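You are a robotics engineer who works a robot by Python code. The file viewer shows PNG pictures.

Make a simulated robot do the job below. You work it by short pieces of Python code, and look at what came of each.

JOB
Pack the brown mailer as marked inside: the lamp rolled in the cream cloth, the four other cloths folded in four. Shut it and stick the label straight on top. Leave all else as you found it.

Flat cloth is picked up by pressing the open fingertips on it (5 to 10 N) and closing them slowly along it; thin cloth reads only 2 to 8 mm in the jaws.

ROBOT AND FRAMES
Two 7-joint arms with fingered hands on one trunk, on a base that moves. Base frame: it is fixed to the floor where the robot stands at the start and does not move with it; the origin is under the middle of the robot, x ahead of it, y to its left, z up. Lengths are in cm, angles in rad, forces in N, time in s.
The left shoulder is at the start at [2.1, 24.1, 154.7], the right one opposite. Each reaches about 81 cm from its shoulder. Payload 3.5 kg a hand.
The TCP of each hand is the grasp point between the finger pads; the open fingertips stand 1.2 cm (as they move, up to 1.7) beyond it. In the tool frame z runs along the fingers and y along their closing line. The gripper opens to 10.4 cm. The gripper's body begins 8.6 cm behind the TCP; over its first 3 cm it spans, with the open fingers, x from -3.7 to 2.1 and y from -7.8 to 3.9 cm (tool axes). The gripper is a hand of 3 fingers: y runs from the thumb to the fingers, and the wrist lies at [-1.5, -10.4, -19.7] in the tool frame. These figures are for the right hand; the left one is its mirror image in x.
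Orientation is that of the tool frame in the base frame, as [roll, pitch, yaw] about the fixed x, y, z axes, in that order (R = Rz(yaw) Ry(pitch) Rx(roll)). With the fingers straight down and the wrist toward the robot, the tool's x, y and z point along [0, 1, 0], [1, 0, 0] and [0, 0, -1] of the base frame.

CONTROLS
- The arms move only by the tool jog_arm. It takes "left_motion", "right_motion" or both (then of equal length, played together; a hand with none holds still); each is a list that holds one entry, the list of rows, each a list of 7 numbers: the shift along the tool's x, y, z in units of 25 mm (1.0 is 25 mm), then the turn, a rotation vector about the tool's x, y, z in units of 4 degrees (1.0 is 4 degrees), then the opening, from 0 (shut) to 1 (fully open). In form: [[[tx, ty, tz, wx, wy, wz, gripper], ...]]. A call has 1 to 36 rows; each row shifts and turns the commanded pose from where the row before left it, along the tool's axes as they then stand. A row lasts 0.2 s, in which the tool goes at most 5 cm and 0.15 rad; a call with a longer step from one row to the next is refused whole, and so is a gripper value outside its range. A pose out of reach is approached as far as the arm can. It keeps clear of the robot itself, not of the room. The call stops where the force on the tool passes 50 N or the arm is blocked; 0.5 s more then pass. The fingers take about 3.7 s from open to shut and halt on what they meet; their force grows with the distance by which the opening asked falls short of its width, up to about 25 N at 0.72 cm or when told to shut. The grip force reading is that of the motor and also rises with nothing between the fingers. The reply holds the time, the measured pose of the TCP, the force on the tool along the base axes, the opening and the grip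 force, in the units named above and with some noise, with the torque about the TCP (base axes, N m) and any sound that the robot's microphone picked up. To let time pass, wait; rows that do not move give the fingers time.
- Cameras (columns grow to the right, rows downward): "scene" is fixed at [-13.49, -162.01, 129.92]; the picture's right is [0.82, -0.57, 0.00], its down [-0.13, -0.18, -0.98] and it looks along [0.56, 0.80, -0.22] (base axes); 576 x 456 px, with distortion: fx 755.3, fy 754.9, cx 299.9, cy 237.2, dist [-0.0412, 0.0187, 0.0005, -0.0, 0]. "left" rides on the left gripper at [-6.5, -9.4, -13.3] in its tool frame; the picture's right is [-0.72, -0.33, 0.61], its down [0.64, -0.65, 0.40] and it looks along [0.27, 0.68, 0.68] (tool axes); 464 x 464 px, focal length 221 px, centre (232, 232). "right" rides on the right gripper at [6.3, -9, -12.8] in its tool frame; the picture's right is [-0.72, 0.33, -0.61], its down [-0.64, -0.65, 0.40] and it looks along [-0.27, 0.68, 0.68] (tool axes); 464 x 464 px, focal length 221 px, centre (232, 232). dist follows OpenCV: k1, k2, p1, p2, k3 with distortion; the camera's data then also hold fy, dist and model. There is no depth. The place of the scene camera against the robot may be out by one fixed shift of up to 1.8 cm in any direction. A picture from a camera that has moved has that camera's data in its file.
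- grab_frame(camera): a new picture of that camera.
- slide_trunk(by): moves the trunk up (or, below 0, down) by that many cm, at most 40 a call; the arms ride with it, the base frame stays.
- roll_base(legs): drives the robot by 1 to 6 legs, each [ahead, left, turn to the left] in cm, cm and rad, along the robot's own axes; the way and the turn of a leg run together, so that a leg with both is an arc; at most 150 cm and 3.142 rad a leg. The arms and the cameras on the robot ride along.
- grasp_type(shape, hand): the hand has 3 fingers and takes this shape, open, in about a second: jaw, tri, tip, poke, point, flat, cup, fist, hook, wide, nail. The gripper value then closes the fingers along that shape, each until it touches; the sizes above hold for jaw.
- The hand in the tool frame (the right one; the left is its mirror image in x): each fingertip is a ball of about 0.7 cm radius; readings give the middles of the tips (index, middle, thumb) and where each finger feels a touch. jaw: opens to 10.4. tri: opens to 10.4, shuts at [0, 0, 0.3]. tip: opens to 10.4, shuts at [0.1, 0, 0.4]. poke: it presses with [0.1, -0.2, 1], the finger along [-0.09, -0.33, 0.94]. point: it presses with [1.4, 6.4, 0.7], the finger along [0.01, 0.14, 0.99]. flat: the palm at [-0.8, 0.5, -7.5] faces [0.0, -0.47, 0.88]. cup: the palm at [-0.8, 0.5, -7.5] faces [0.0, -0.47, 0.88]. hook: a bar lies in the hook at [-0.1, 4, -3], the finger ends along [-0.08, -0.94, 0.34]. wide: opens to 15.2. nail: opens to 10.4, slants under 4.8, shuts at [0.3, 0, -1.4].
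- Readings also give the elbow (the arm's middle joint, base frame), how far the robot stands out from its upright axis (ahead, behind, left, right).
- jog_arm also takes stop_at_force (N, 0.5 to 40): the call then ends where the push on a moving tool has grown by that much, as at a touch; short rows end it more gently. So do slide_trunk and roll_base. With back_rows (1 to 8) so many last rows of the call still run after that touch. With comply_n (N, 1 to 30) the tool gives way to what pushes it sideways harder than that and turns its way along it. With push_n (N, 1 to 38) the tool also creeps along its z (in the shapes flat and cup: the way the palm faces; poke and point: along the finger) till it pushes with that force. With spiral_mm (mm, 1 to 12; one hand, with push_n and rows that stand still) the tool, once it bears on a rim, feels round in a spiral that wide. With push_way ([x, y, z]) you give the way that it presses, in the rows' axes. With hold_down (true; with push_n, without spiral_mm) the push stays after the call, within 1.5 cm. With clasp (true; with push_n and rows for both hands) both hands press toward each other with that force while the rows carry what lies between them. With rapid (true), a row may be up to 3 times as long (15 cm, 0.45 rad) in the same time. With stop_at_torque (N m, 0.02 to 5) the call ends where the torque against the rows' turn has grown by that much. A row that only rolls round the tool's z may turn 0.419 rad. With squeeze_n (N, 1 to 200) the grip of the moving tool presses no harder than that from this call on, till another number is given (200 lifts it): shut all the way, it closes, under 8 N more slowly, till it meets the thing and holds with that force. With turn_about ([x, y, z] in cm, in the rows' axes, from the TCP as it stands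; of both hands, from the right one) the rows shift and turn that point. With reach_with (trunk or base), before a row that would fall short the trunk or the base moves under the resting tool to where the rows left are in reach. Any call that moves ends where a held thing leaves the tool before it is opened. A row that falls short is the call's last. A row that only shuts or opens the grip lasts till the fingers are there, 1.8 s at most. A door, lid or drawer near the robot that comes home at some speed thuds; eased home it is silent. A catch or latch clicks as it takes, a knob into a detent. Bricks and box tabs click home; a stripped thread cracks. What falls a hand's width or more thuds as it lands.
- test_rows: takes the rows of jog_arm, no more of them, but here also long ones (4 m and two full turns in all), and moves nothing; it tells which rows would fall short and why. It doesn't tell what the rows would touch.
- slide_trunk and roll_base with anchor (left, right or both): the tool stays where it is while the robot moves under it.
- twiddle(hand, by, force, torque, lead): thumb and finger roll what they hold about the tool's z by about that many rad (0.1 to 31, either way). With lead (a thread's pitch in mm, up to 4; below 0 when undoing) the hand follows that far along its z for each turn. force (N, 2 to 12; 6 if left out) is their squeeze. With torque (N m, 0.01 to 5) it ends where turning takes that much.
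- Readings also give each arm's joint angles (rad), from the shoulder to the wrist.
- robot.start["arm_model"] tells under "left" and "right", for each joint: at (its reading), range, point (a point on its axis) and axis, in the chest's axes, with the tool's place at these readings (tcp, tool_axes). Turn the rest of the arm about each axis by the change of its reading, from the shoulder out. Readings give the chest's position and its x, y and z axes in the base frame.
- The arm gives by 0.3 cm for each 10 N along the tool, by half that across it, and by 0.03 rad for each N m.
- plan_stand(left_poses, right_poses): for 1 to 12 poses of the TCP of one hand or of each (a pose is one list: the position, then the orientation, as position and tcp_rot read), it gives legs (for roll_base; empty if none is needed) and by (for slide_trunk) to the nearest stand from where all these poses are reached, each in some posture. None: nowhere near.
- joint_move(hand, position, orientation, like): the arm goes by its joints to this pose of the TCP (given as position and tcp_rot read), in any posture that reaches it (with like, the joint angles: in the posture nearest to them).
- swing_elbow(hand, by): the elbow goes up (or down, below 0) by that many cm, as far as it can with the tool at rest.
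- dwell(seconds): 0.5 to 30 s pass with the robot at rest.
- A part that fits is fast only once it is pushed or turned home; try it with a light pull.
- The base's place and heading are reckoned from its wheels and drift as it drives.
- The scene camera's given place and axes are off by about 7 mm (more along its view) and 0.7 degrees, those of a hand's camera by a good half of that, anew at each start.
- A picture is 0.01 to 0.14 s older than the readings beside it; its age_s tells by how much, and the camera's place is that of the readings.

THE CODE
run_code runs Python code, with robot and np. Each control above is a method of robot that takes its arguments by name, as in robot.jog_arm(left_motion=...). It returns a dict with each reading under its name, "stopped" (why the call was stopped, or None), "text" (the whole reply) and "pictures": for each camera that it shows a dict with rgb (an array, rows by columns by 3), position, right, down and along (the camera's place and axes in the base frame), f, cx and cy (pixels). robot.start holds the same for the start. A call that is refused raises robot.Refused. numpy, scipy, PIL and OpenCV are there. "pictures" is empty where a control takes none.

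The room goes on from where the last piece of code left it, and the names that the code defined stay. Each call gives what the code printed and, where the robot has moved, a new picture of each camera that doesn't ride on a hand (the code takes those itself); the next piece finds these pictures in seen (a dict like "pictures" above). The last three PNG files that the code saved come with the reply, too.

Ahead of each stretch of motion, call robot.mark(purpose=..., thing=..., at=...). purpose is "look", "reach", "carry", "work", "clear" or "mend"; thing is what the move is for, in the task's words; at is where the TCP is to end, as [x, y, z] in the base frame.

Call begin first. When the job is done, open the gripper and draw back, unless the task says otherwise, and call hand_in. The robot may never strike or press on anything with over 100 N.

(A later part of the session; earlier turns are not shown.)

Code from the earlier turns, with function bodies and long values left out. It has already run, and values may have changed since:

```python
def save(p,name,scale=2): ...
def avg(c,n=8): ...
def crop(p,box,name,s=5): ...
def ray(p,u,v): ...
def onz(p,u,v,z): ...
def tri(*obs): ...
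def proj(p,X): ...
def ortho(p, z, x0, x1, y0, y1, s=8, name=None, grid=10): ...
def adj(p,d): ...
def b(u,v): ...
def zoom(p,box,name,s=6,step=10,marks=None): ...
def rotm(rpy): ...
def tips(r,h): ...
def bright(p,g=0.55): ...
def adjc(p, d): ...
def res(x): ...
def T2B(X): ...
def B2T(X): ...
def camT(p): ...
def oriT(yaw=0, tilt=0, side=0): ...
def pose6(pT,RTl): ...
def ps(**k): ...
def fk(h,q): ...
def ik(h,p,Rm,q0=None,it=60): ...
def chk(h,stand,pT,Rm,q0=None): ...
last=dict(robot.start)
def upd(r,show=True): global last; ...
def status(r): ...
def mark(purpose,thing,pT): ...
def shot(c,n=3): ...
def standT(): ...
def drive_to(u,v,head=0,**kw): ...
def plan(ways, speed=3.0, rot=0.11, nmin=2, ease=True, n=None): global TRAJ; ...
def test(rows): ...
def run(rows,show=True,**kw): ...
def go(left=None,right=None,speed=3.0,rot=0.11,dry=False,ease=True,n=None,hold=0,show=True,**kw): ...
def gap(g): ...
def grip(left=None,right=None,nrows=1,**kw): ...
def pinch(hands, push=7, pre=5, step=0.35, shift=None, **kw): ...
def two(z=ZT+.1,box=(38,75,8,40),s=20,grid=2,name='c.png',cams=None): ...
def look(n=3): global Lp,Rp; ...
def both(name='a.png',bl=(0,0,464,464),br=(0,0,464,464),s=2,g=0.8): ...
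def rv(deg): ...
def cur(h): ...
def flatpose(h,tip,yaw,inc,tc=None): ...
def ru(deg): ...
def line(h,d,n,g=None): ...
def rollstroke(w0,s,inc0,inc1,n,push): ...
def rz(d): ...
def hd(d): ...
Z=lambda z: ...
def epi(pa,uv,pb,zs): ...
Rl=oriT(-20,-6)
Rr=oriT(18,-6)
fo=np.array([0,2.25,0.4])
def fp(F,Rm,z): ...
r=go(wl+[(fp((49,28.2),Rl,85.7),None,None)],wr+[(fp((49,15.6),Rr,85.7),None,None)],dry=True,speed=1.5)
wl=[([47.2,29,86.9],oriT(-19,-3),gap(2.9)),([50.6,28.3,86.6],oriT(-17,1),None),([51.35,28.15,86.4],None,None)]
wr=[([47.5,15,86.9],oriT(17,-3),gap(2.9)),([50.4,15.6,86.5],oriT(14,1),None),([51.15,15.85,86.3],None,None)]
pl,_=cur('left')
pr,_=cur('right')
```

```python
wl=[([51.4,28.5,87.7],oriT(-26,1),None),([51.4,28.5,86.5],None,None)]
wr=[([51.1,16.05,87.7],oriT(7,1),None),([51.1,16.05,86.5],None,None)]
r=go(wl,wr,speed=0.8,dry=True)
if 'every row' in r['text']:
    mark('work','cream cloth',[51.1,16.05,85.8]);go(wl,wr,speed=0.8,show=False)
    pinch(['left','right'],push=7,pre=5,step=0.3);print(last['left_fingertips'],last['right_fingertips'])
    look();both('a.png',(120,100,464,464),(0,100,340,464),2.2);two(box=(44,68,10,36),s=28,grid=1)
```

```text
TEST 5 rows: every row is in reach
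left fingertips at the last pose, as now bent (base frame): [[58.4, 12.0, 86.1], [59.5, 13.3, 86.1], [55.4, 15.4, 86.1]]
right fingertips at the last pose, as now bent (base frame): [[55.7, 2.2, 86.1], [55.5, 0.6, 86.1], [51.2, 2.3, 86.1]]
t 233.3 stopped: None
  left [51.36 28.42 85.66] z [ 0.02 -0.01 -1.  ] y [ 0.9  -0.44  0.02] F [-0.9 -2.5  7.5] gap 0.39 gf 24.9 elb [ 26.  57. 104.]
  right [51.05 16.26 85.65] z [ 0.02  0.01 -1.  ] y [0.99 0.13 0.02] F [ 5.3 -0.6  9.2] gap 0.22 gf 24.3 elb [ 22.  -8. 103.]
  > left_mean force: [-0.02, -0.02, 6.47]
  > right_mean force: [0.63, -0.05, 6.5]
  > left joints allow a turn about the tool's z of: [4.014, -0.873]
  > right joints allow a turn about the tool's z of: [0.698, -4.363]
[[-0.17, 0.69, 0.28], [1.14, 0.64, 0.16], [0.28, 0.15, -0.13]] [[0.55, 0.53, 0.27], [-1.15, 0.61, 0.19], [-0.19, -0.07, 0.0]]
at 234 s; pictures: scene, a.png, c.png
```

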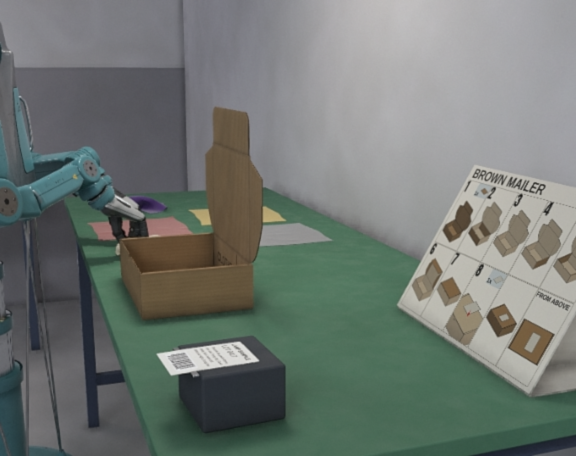

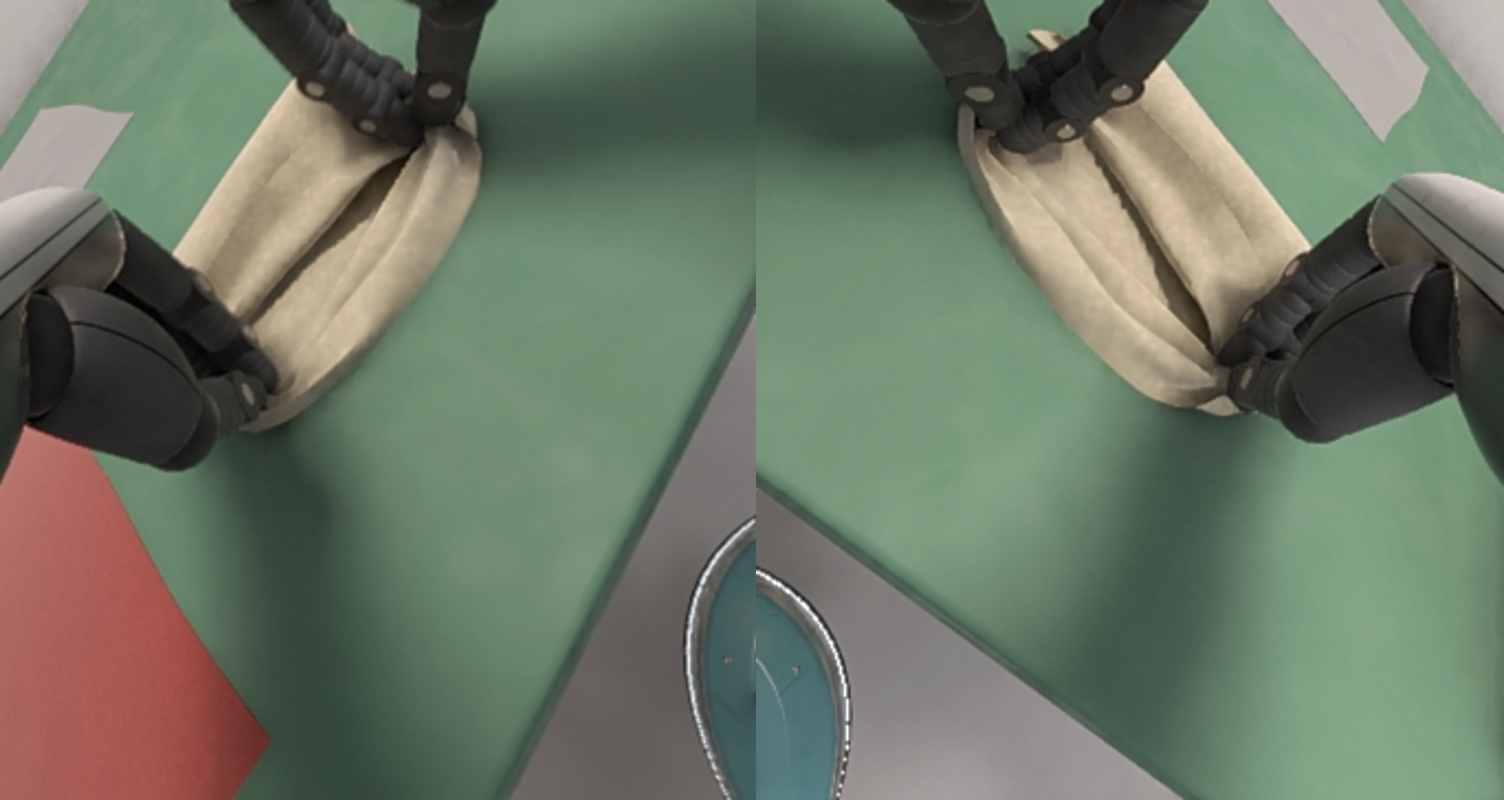

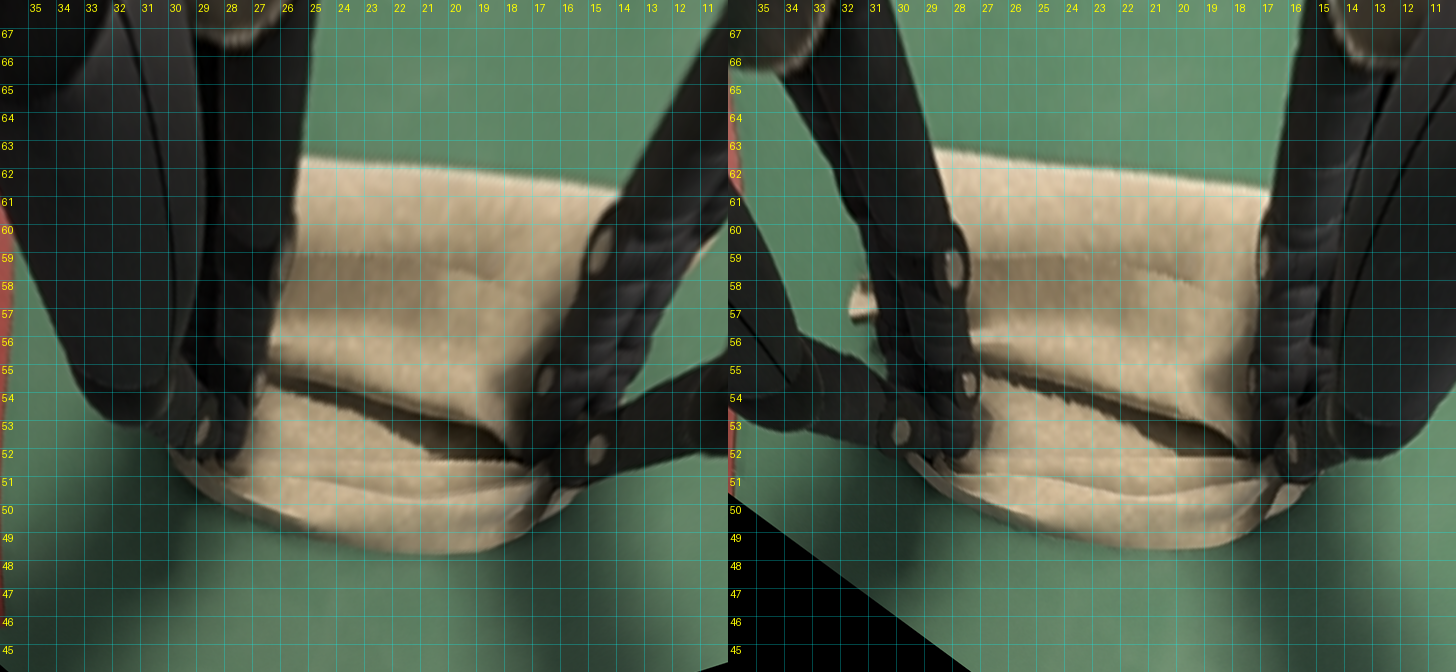

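```python
wl=[([51.8,28.6,87.8],None,None),([53.3,28.8,89.8],None,None)]
wr=[([51.3,16.3,87.8],None,None),([52.6,16.5,89.8],None,None)]
mark('work','cream cloth',wr[-1][0]);r=go(wl,wr,speed=0.9)
look();both('a.png',(120,100,464,464),(0,100,340,464),2.2)
```

```text
t 235.1 stopped: stopped in row 5 (left hand): the held thing left the tool; the commanded pose is now the measured one
  left [51.98 28.8  88.16] z [ 0.01 -0.   -1.  ] y [ 0.9  -0.44  0.01] F [ 0.1  0.3 -0.4] gap 0.08 gf 22.5 elb [ 27.  57. 104.]
  right [51.48 16.18 88.23] z [ 0.02  0.01 -1.  ] y [0.99 0.13 0.02] F [ 0.6 -0.   0. ] gap 0.0 gf 24.4 elb [ 23.  -8. 103.]
  > left joints allow a turn about the tool's z of: [4.014, -0.873]
  > right joints allow a turn about the tool's z of: [0.698, -4.363]
  > stopped in row 5 (left hand): the held thing left the tool; the commanded pose is now the measured one
at 237 s; pictures: scene, a.png
```

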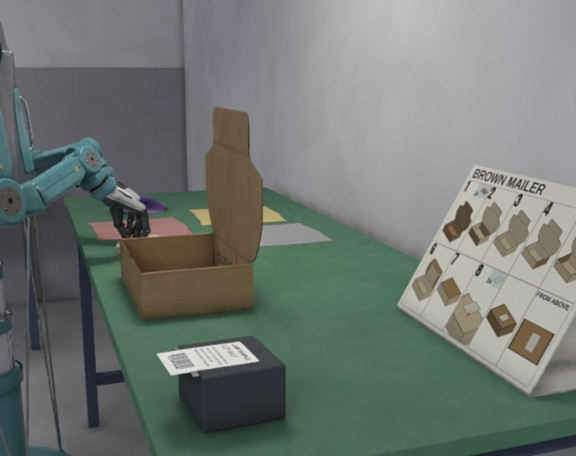

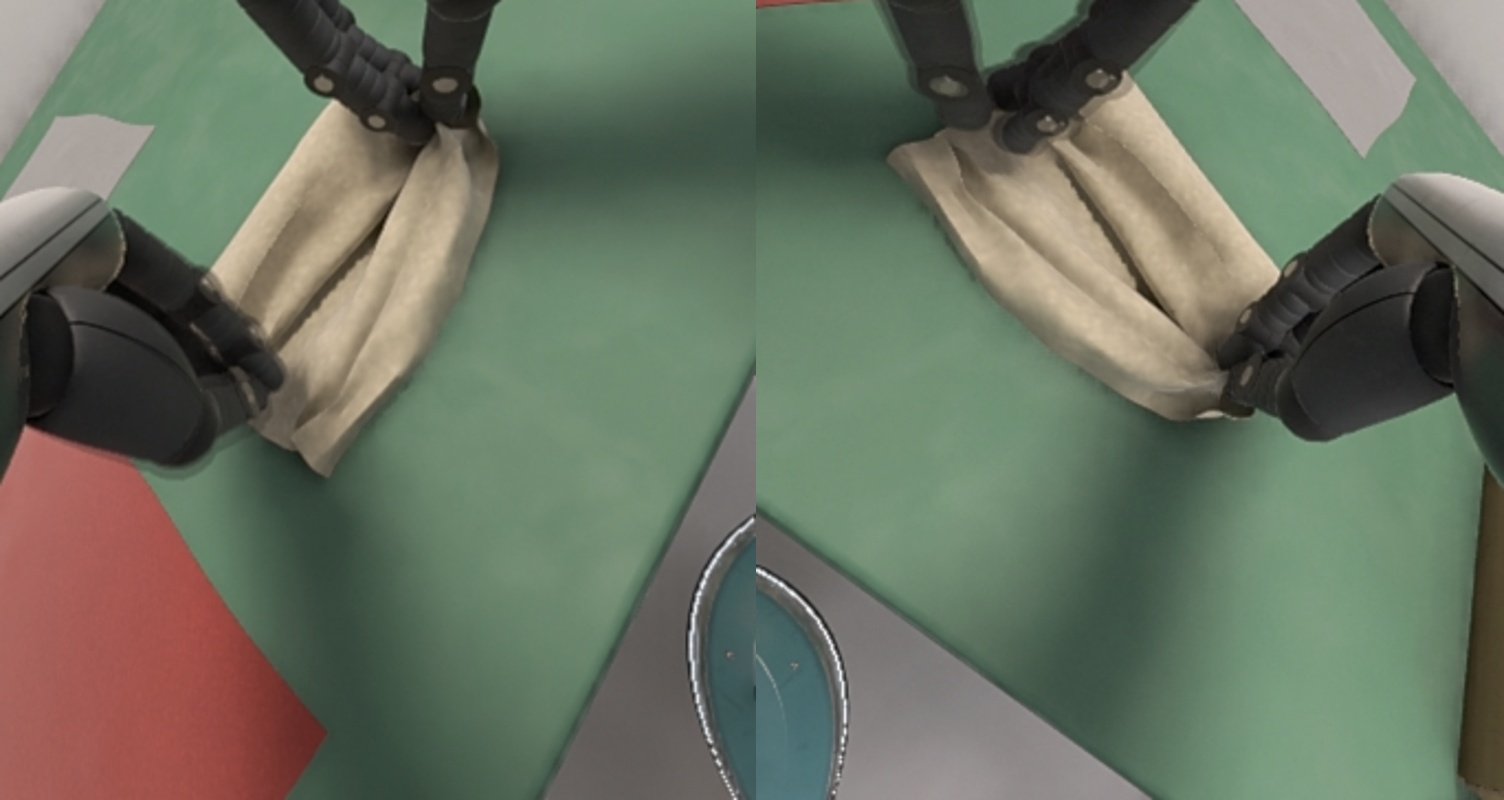

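```python
look();two(box=(44,68,10,36),s=28,grid=1);print(last['left_fingertips'])
```

```text
[[-0.62, 0.51, 0.32], [1.2, 0.49, 0.11], [0.26, 0.2, -0.03]]
at 238 s; pictures: c.png
```

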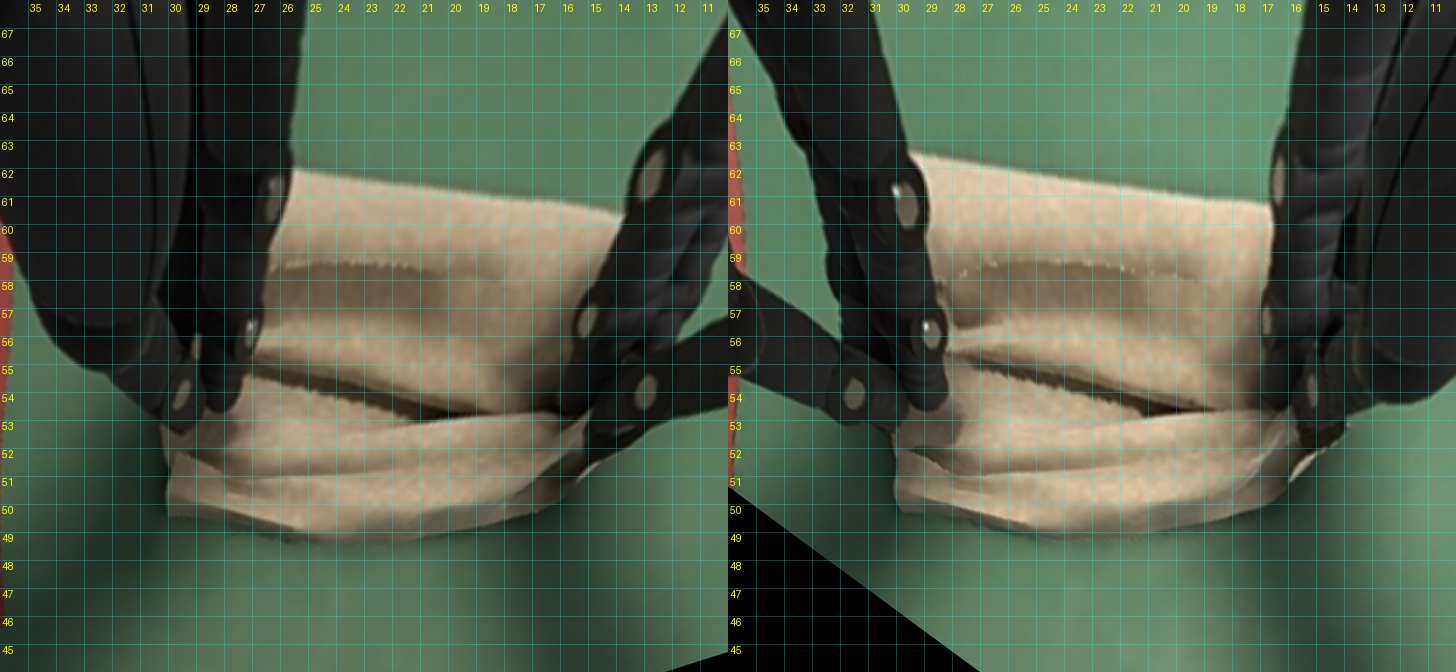

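```python
import inspect
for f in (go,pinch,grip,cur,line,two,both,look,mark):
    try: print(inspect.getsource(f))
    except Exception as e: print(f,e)
look(3)
two(85.5,box=(44,68,8,38),s=26,name='a.png')
both('b.png',None,None,2) if False else None
status() if callable(status) else print(status)
```

```text
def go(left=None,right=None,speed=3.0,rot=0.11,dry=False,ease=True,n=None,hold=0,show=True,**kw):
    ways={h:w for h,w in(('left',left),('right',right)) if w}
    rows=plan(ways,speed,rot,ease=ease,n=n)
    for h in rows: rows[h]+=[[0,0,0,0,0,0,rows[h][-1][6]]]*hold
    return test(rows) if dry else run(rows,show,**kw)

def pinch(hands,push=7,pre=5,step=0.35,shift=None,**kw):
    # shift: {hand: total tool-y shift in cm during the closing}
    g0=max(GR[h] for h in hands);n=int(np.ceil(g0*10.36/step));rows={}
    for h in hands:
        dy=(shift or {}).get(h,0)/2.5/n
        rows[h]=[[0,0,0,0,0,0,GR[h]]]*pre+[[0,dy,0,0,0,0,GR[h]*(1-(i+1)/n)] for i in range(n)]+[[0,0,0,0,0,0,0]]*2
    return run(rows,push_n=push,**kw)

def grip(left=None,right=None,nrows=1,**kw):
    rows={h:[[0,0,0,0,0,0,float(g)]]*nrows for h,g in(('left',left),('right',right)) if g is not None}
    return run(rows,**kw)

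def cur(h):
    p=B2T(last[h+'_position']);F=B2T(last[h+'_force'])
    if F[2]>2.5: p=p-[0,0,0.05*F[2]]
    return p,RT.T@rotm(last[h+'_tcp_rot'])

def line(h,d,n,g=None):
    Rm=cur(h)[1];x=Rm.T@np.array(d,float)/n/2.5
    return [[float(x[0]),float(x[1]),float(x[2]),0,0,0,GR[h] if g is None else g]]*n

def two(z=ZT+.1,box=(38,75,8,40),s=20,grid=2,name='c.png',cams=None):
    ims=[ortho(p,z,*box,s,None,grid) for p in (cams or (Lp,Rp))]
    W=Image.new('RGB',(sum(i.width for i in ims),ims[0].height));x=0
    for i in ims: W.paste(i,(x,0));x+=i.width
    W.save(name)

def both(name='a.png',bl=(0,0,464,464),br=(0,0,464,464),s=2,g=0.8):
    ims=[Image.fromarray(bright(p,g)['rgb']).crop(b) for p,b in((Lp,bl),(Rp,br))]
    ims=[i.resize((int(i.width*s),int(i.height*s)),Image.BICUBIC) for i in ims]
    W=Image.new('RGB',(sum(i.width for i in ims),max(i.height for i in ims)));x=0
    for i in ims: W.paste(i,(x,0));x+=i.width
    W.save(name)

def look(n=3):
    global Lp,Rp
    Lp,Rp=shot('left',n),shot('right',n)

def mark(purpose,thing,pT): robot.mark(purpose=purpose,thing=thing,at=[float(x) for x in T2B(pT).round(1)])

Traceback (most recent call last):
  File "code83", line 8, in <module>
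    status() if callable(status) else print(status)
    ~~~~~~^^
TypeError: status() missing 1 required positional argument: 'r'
at 238 s; pictures: a.png
```

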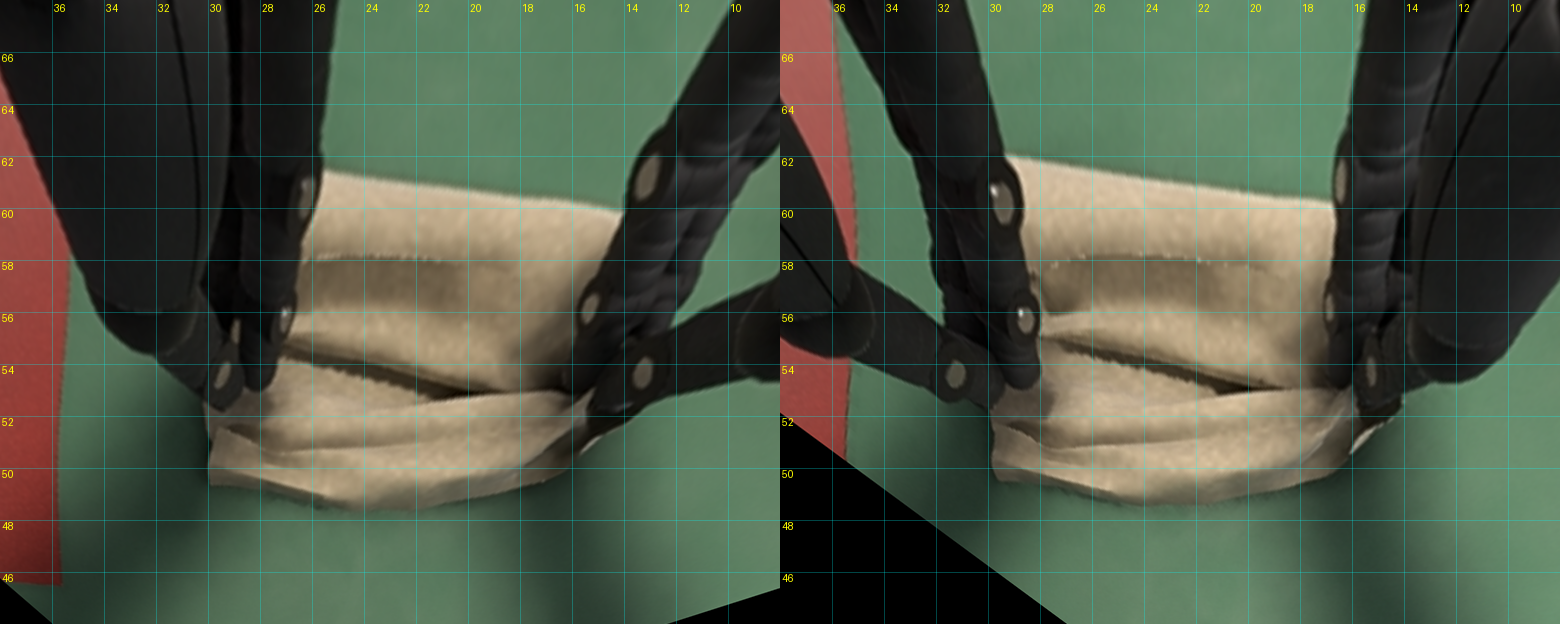

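```python
both('b.png',s=2)
S=shot('scene',3); save(S,'s.png') if True else None
```

```text
at 238 s; pictures: b.png, s.png
```

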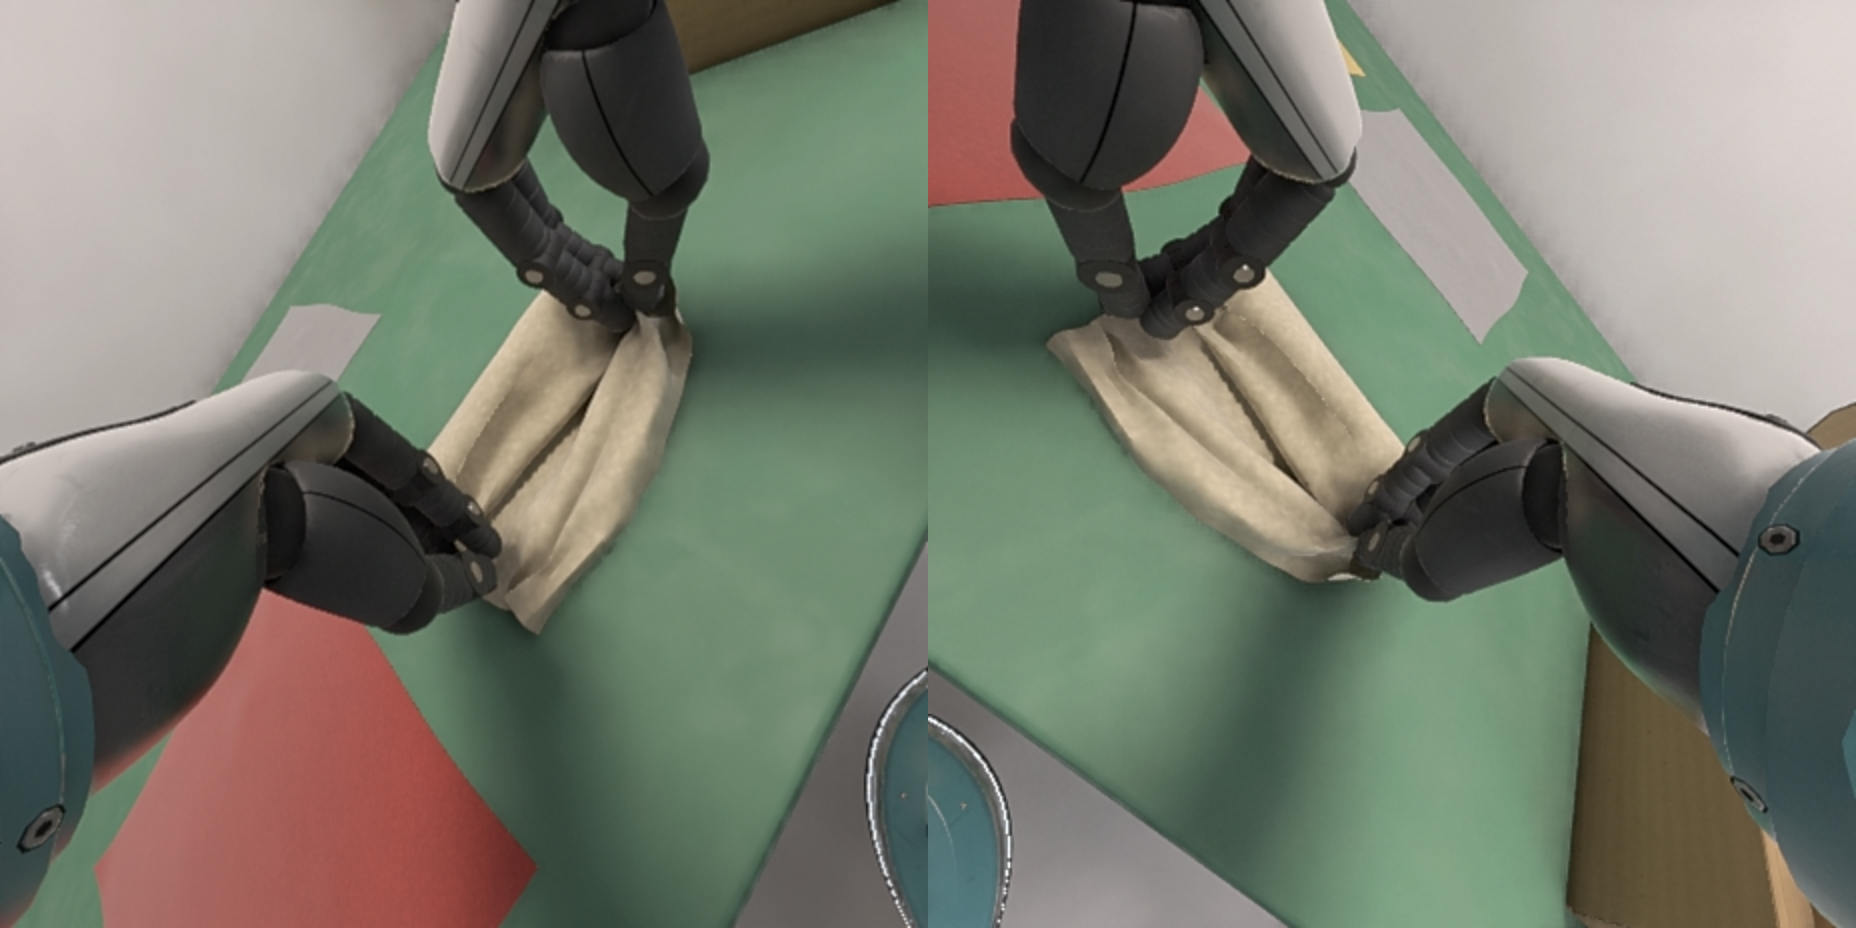

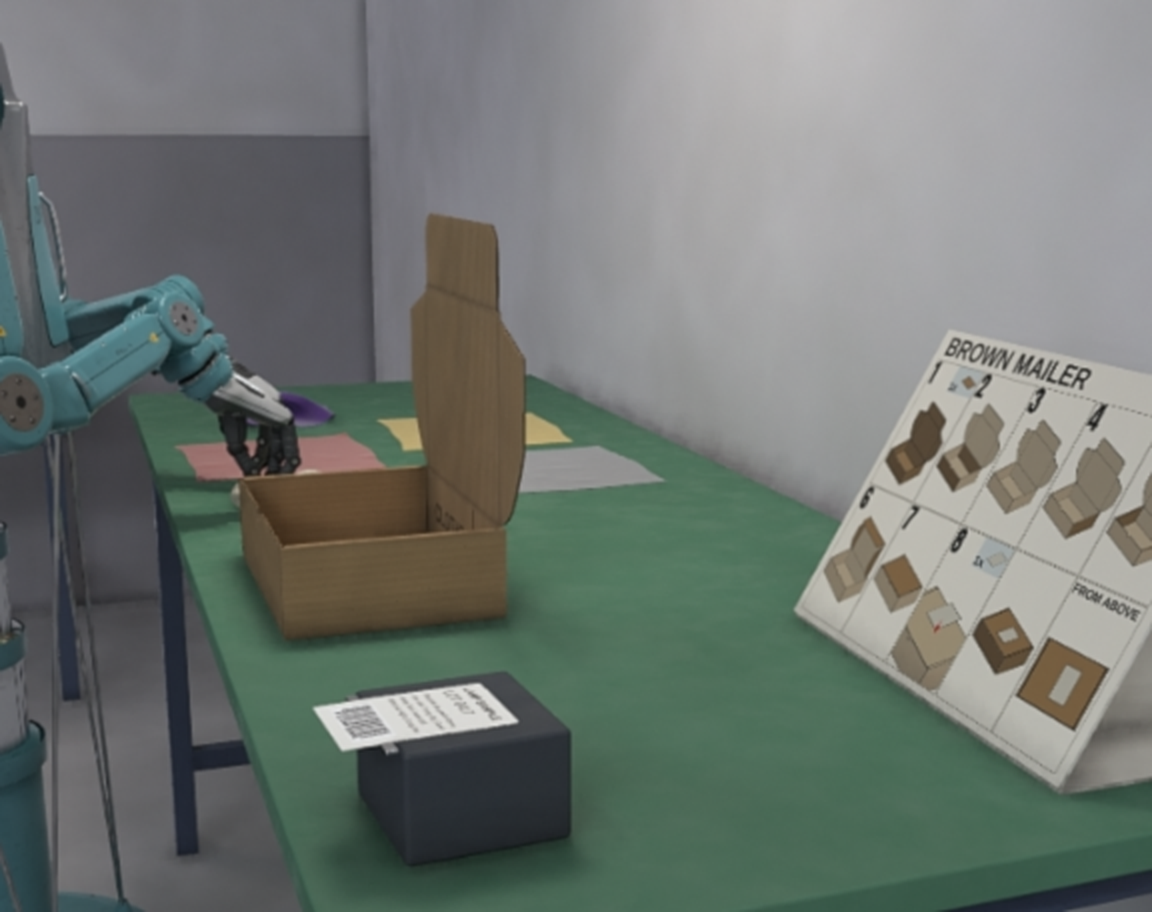

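```python
Rl=oriT(-26,1)
g=3.4; th=np.array([49.6,29.1,0]); pL=th+Rl[:,1]*(g/2+0.75); pL[2]=86.5
print(pL)
mark('mend','cream cloth',pL)
r=go(left=[(pL+[0,0,1.6],Rl,gap(g)),(pL,Rl,gap(g))],speed=1.0,hold=2)
print([B2T(t).round(1) for t in tips(last,'left')])
look(2);two(85.5,box=(44,62,18,36),s=40,name='a.png')
```

```text
[51.802 28.026 86.5  ]
t 241.2 stopped: None
  left [51.81 27.99 86.49] z [ 0.02 -0.   -1.  ] y [ 0.9  -0.44  0.02] F [-0.1 -0.1 -0.2] gap 3.39 gf 0.0 elb [ 26.  57. 104.]
  right [51.48 16.17 88.24] z [ 0.02  0.01 -1.  ] y [0.99 0.13 0.02] F [ 0.6  0.2 -0.1] gap 0.0 gf 25.0 elb [ 23.  -8. 103.]
  > left_mean force: [0.19, 0.1, -0.1]
  > right_mean force: [0.33, 0.11, -0.19]
  > left joints allow a turn about the tool's z of: [4.014, -0.873]
[array([53.7, 26.5, 86.1]), array([54.5, 28. , 86.1]), array([49.7, 29.1, 86.1])]
at 241 s; pictures: scene, a.png
```

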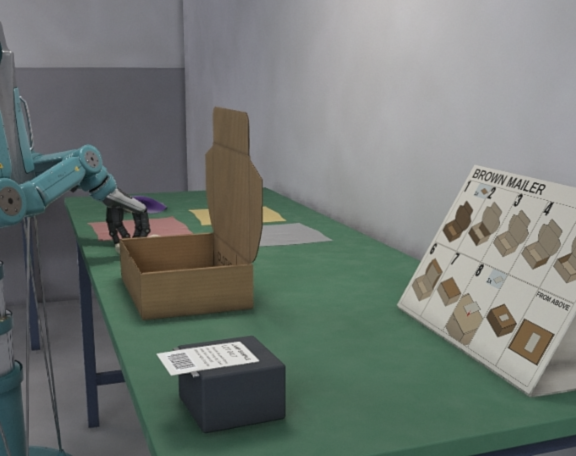

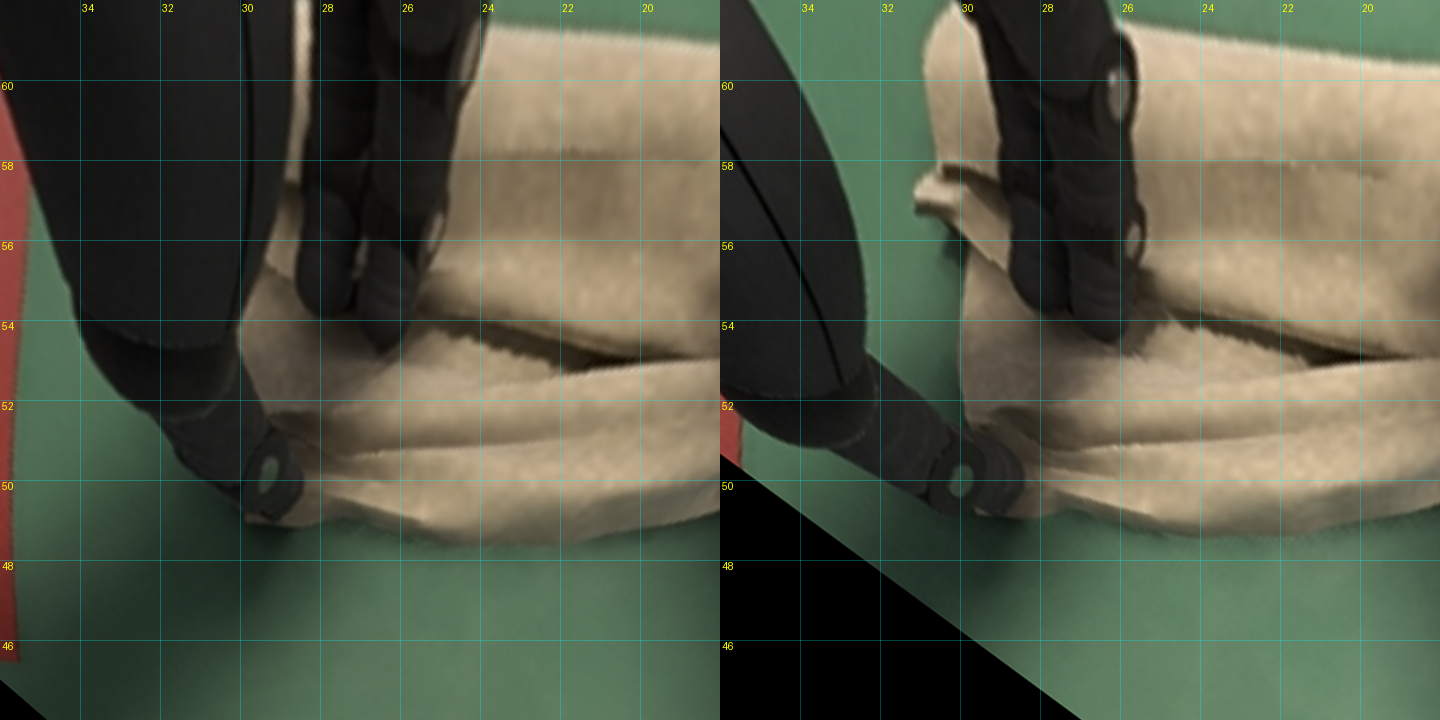

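```python
mark('work','cream cloth',[51.8,28.0,85.8])
r=pinch(['left'],push=7,pre=5,step=0.3)
look(2);both('b.png',(180,220,330,370),(30,90,180,240),s=5)
```

```text
t 247.5 stopped: None
  left [52.01 28.01 85.62] z [ 0.02 -0.01 -1.  ] y [ 0.9  -0.44  0.03] F [0.8 2.  8.6] gap 0.38 gf 25.3 elb [ 26.  57. 104.]
  right [51.45 16.18 88.25] z [ 0.02  0.01 -1.  ] y [0.99 0.13 0.02] F [ 0.3 -0.   0.3] gap 0.0 gf 25.3 elb [ 23.  -8. 103.]
  > left_mean force: [0.32, 0.26, 6.55]
  > left_touch: [[-0.61, 1.03, 1.23], -, -]
  > right_mean force: [0.41, -0.03, 0.03]
  > left joints allow a turn about the tool's z of: [3.84, -0.698]
at 248 s; pictures: scene, b.png
```

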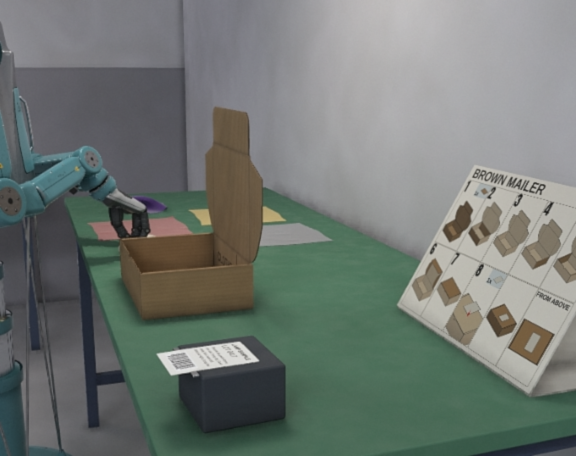

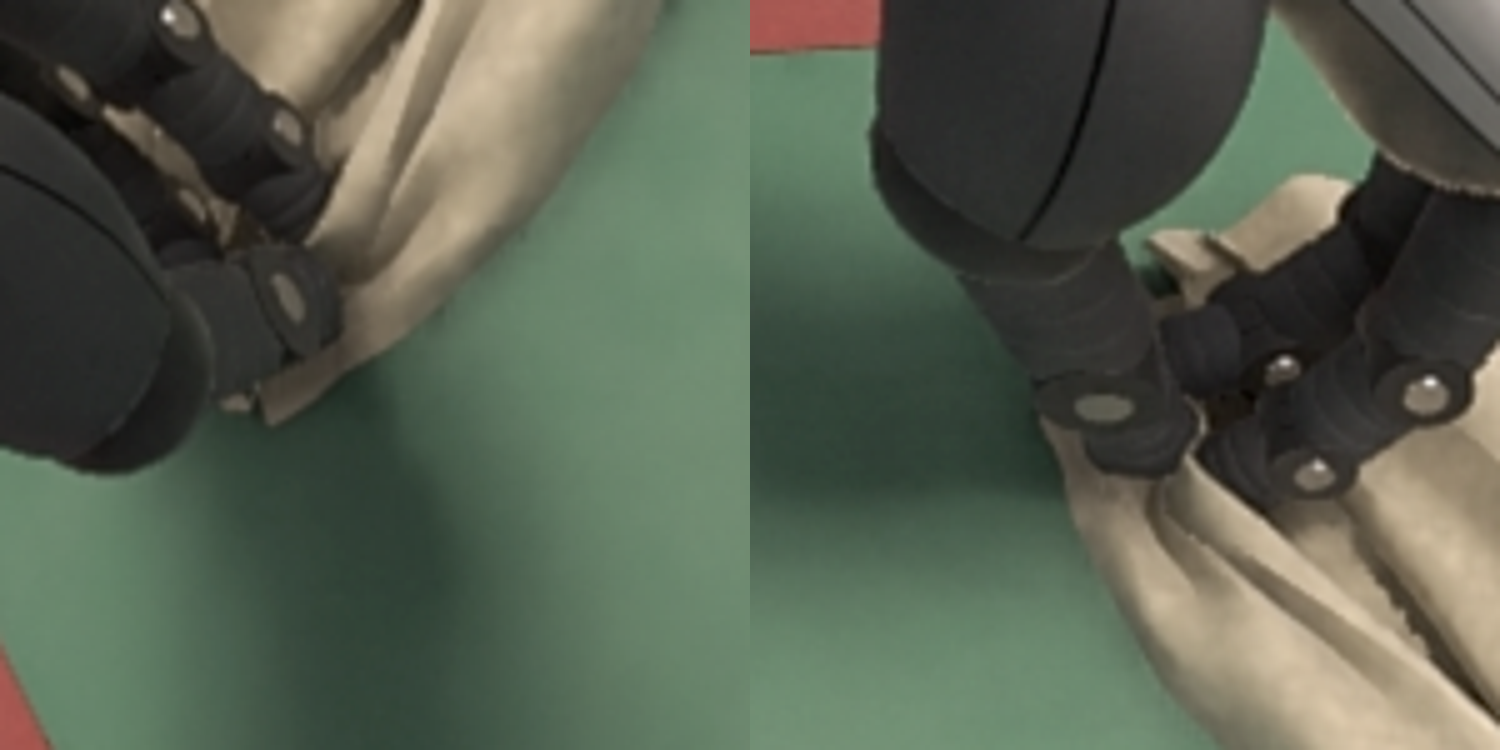

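```python
RL0,RR0=oriT(-26,1),oriT(7,1)
mark('work','cream cloth',[55,28.4,90.2])
r=go(left=[([52.4,28.1,88.3],RL0,0),([54.6,28.5,90.2],rv(6)@RL0,0)],right=[([51.9,16.2,88.8],RR0,0),([53.8,16.6,90.2],rv(6)@RR0,0)],speed=0.7)
look(2);both('b.png',(150,110,400,370),(30,90,330,350),s=3.4)
```

```text
t 250.2 stopped: None
  left [54.48 28.49 90.24] z [-0.09 -0.   -1.  ] y [ 0.89 -0.44 -0.08] F [-0.4 -0.1  0. ] gap 0.33 gf 24.8 elb [ 30.  56. 105.]
  right [53.83 16.57 90.19] z [-0.08 -0.   -1.  ] y [ 0.99  0.12 -0.08] F [ 0.3 -0.1  0. ] gap 0.0 gf 25.1 elb [ 27.  -6. 103.]
  > left joints allow a turn about the tool's z of: [3.491, -0.698]
  > right joints allow a turn about the tool's z of: [0.698, -4.014]
at 250 s; pictures: scene, b.png
```

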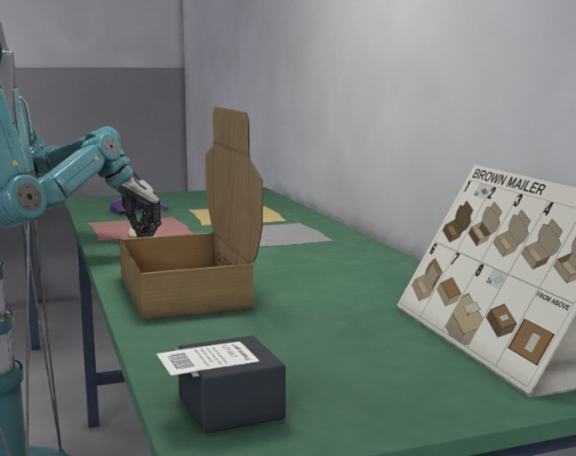

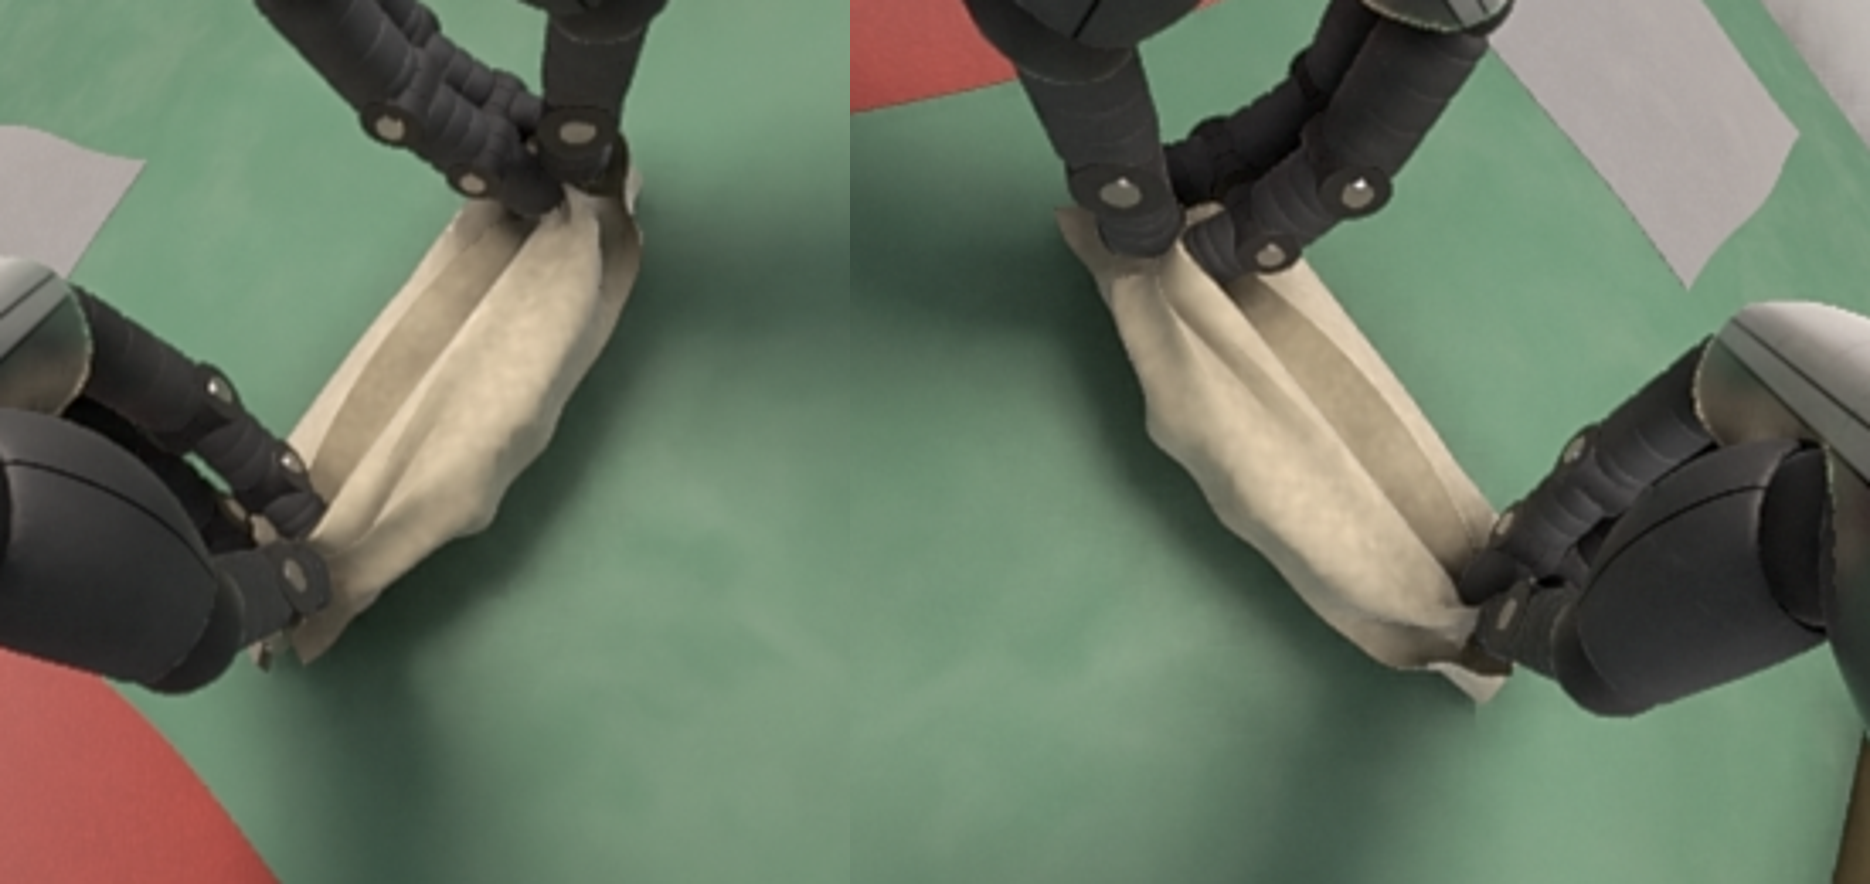

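```python
wl=[([57.5,28.8,90.7],rv(13)@RL0,0),([59.8,29.0,90.1],rv(19)@RL0,0)]
wr=[([56.3,16.9,90.7],rv(13)@RR0,0),([58.2,17.1,90.3],rv(19)@RR0,0)]
r=go(left=wl,right=wr,speed=0.7,dry=True)
if 'every row' in r['text']:
    mark('work','cream cloth',[59.8,29,90.1])
    r=go(left=wl,right=wr,speed=0.7)
    look(2);both('b.png',(150,110,400,370),(30,90,330,350),s=3.4)
    two(87.5,box=(48,68,10,36),s=30,name='a.png')
```

```text
TEST 10 rows: every row is in reach
left fingertips at the last pose, as now bent (base frame): [[65.3, 10.9, 89.7], [66.3, 12.6, 89.6], [65.1, 12.2, 90.1]]
right fingertips at the last pose, as now bent (base frame): [[61.1, 1.6, 89.9], [61.0, -0.1, 89.6], [60.5, 0.9, 90.3]]
t 252.6 stopped: None
  left [59.8  28.98 90.09] z [-0.31 -0.01 -0.95] y [ 0.85 -0.44 -0.27] F [-0.8 -0.2 -0.3] gap 0.33 gf 24.9 elb [ 36.  53. 107.]
  right [58.17 17.1  90.3 ] z [-0.31  0.   -0.95] y [ 0.94  0.13 -0.31] F [ 0.5 -0.5  0.6] gap 0.0 gf 25.1 elb [ 35.  -4. 106.]
  > left joints allow a turn about the tool's z of: [1.571, -1.222]
  > right joints allow a turn about the tool's z of: [0.873, -2.094]
at 253 s; pictures: scene, b.png, a.png
```

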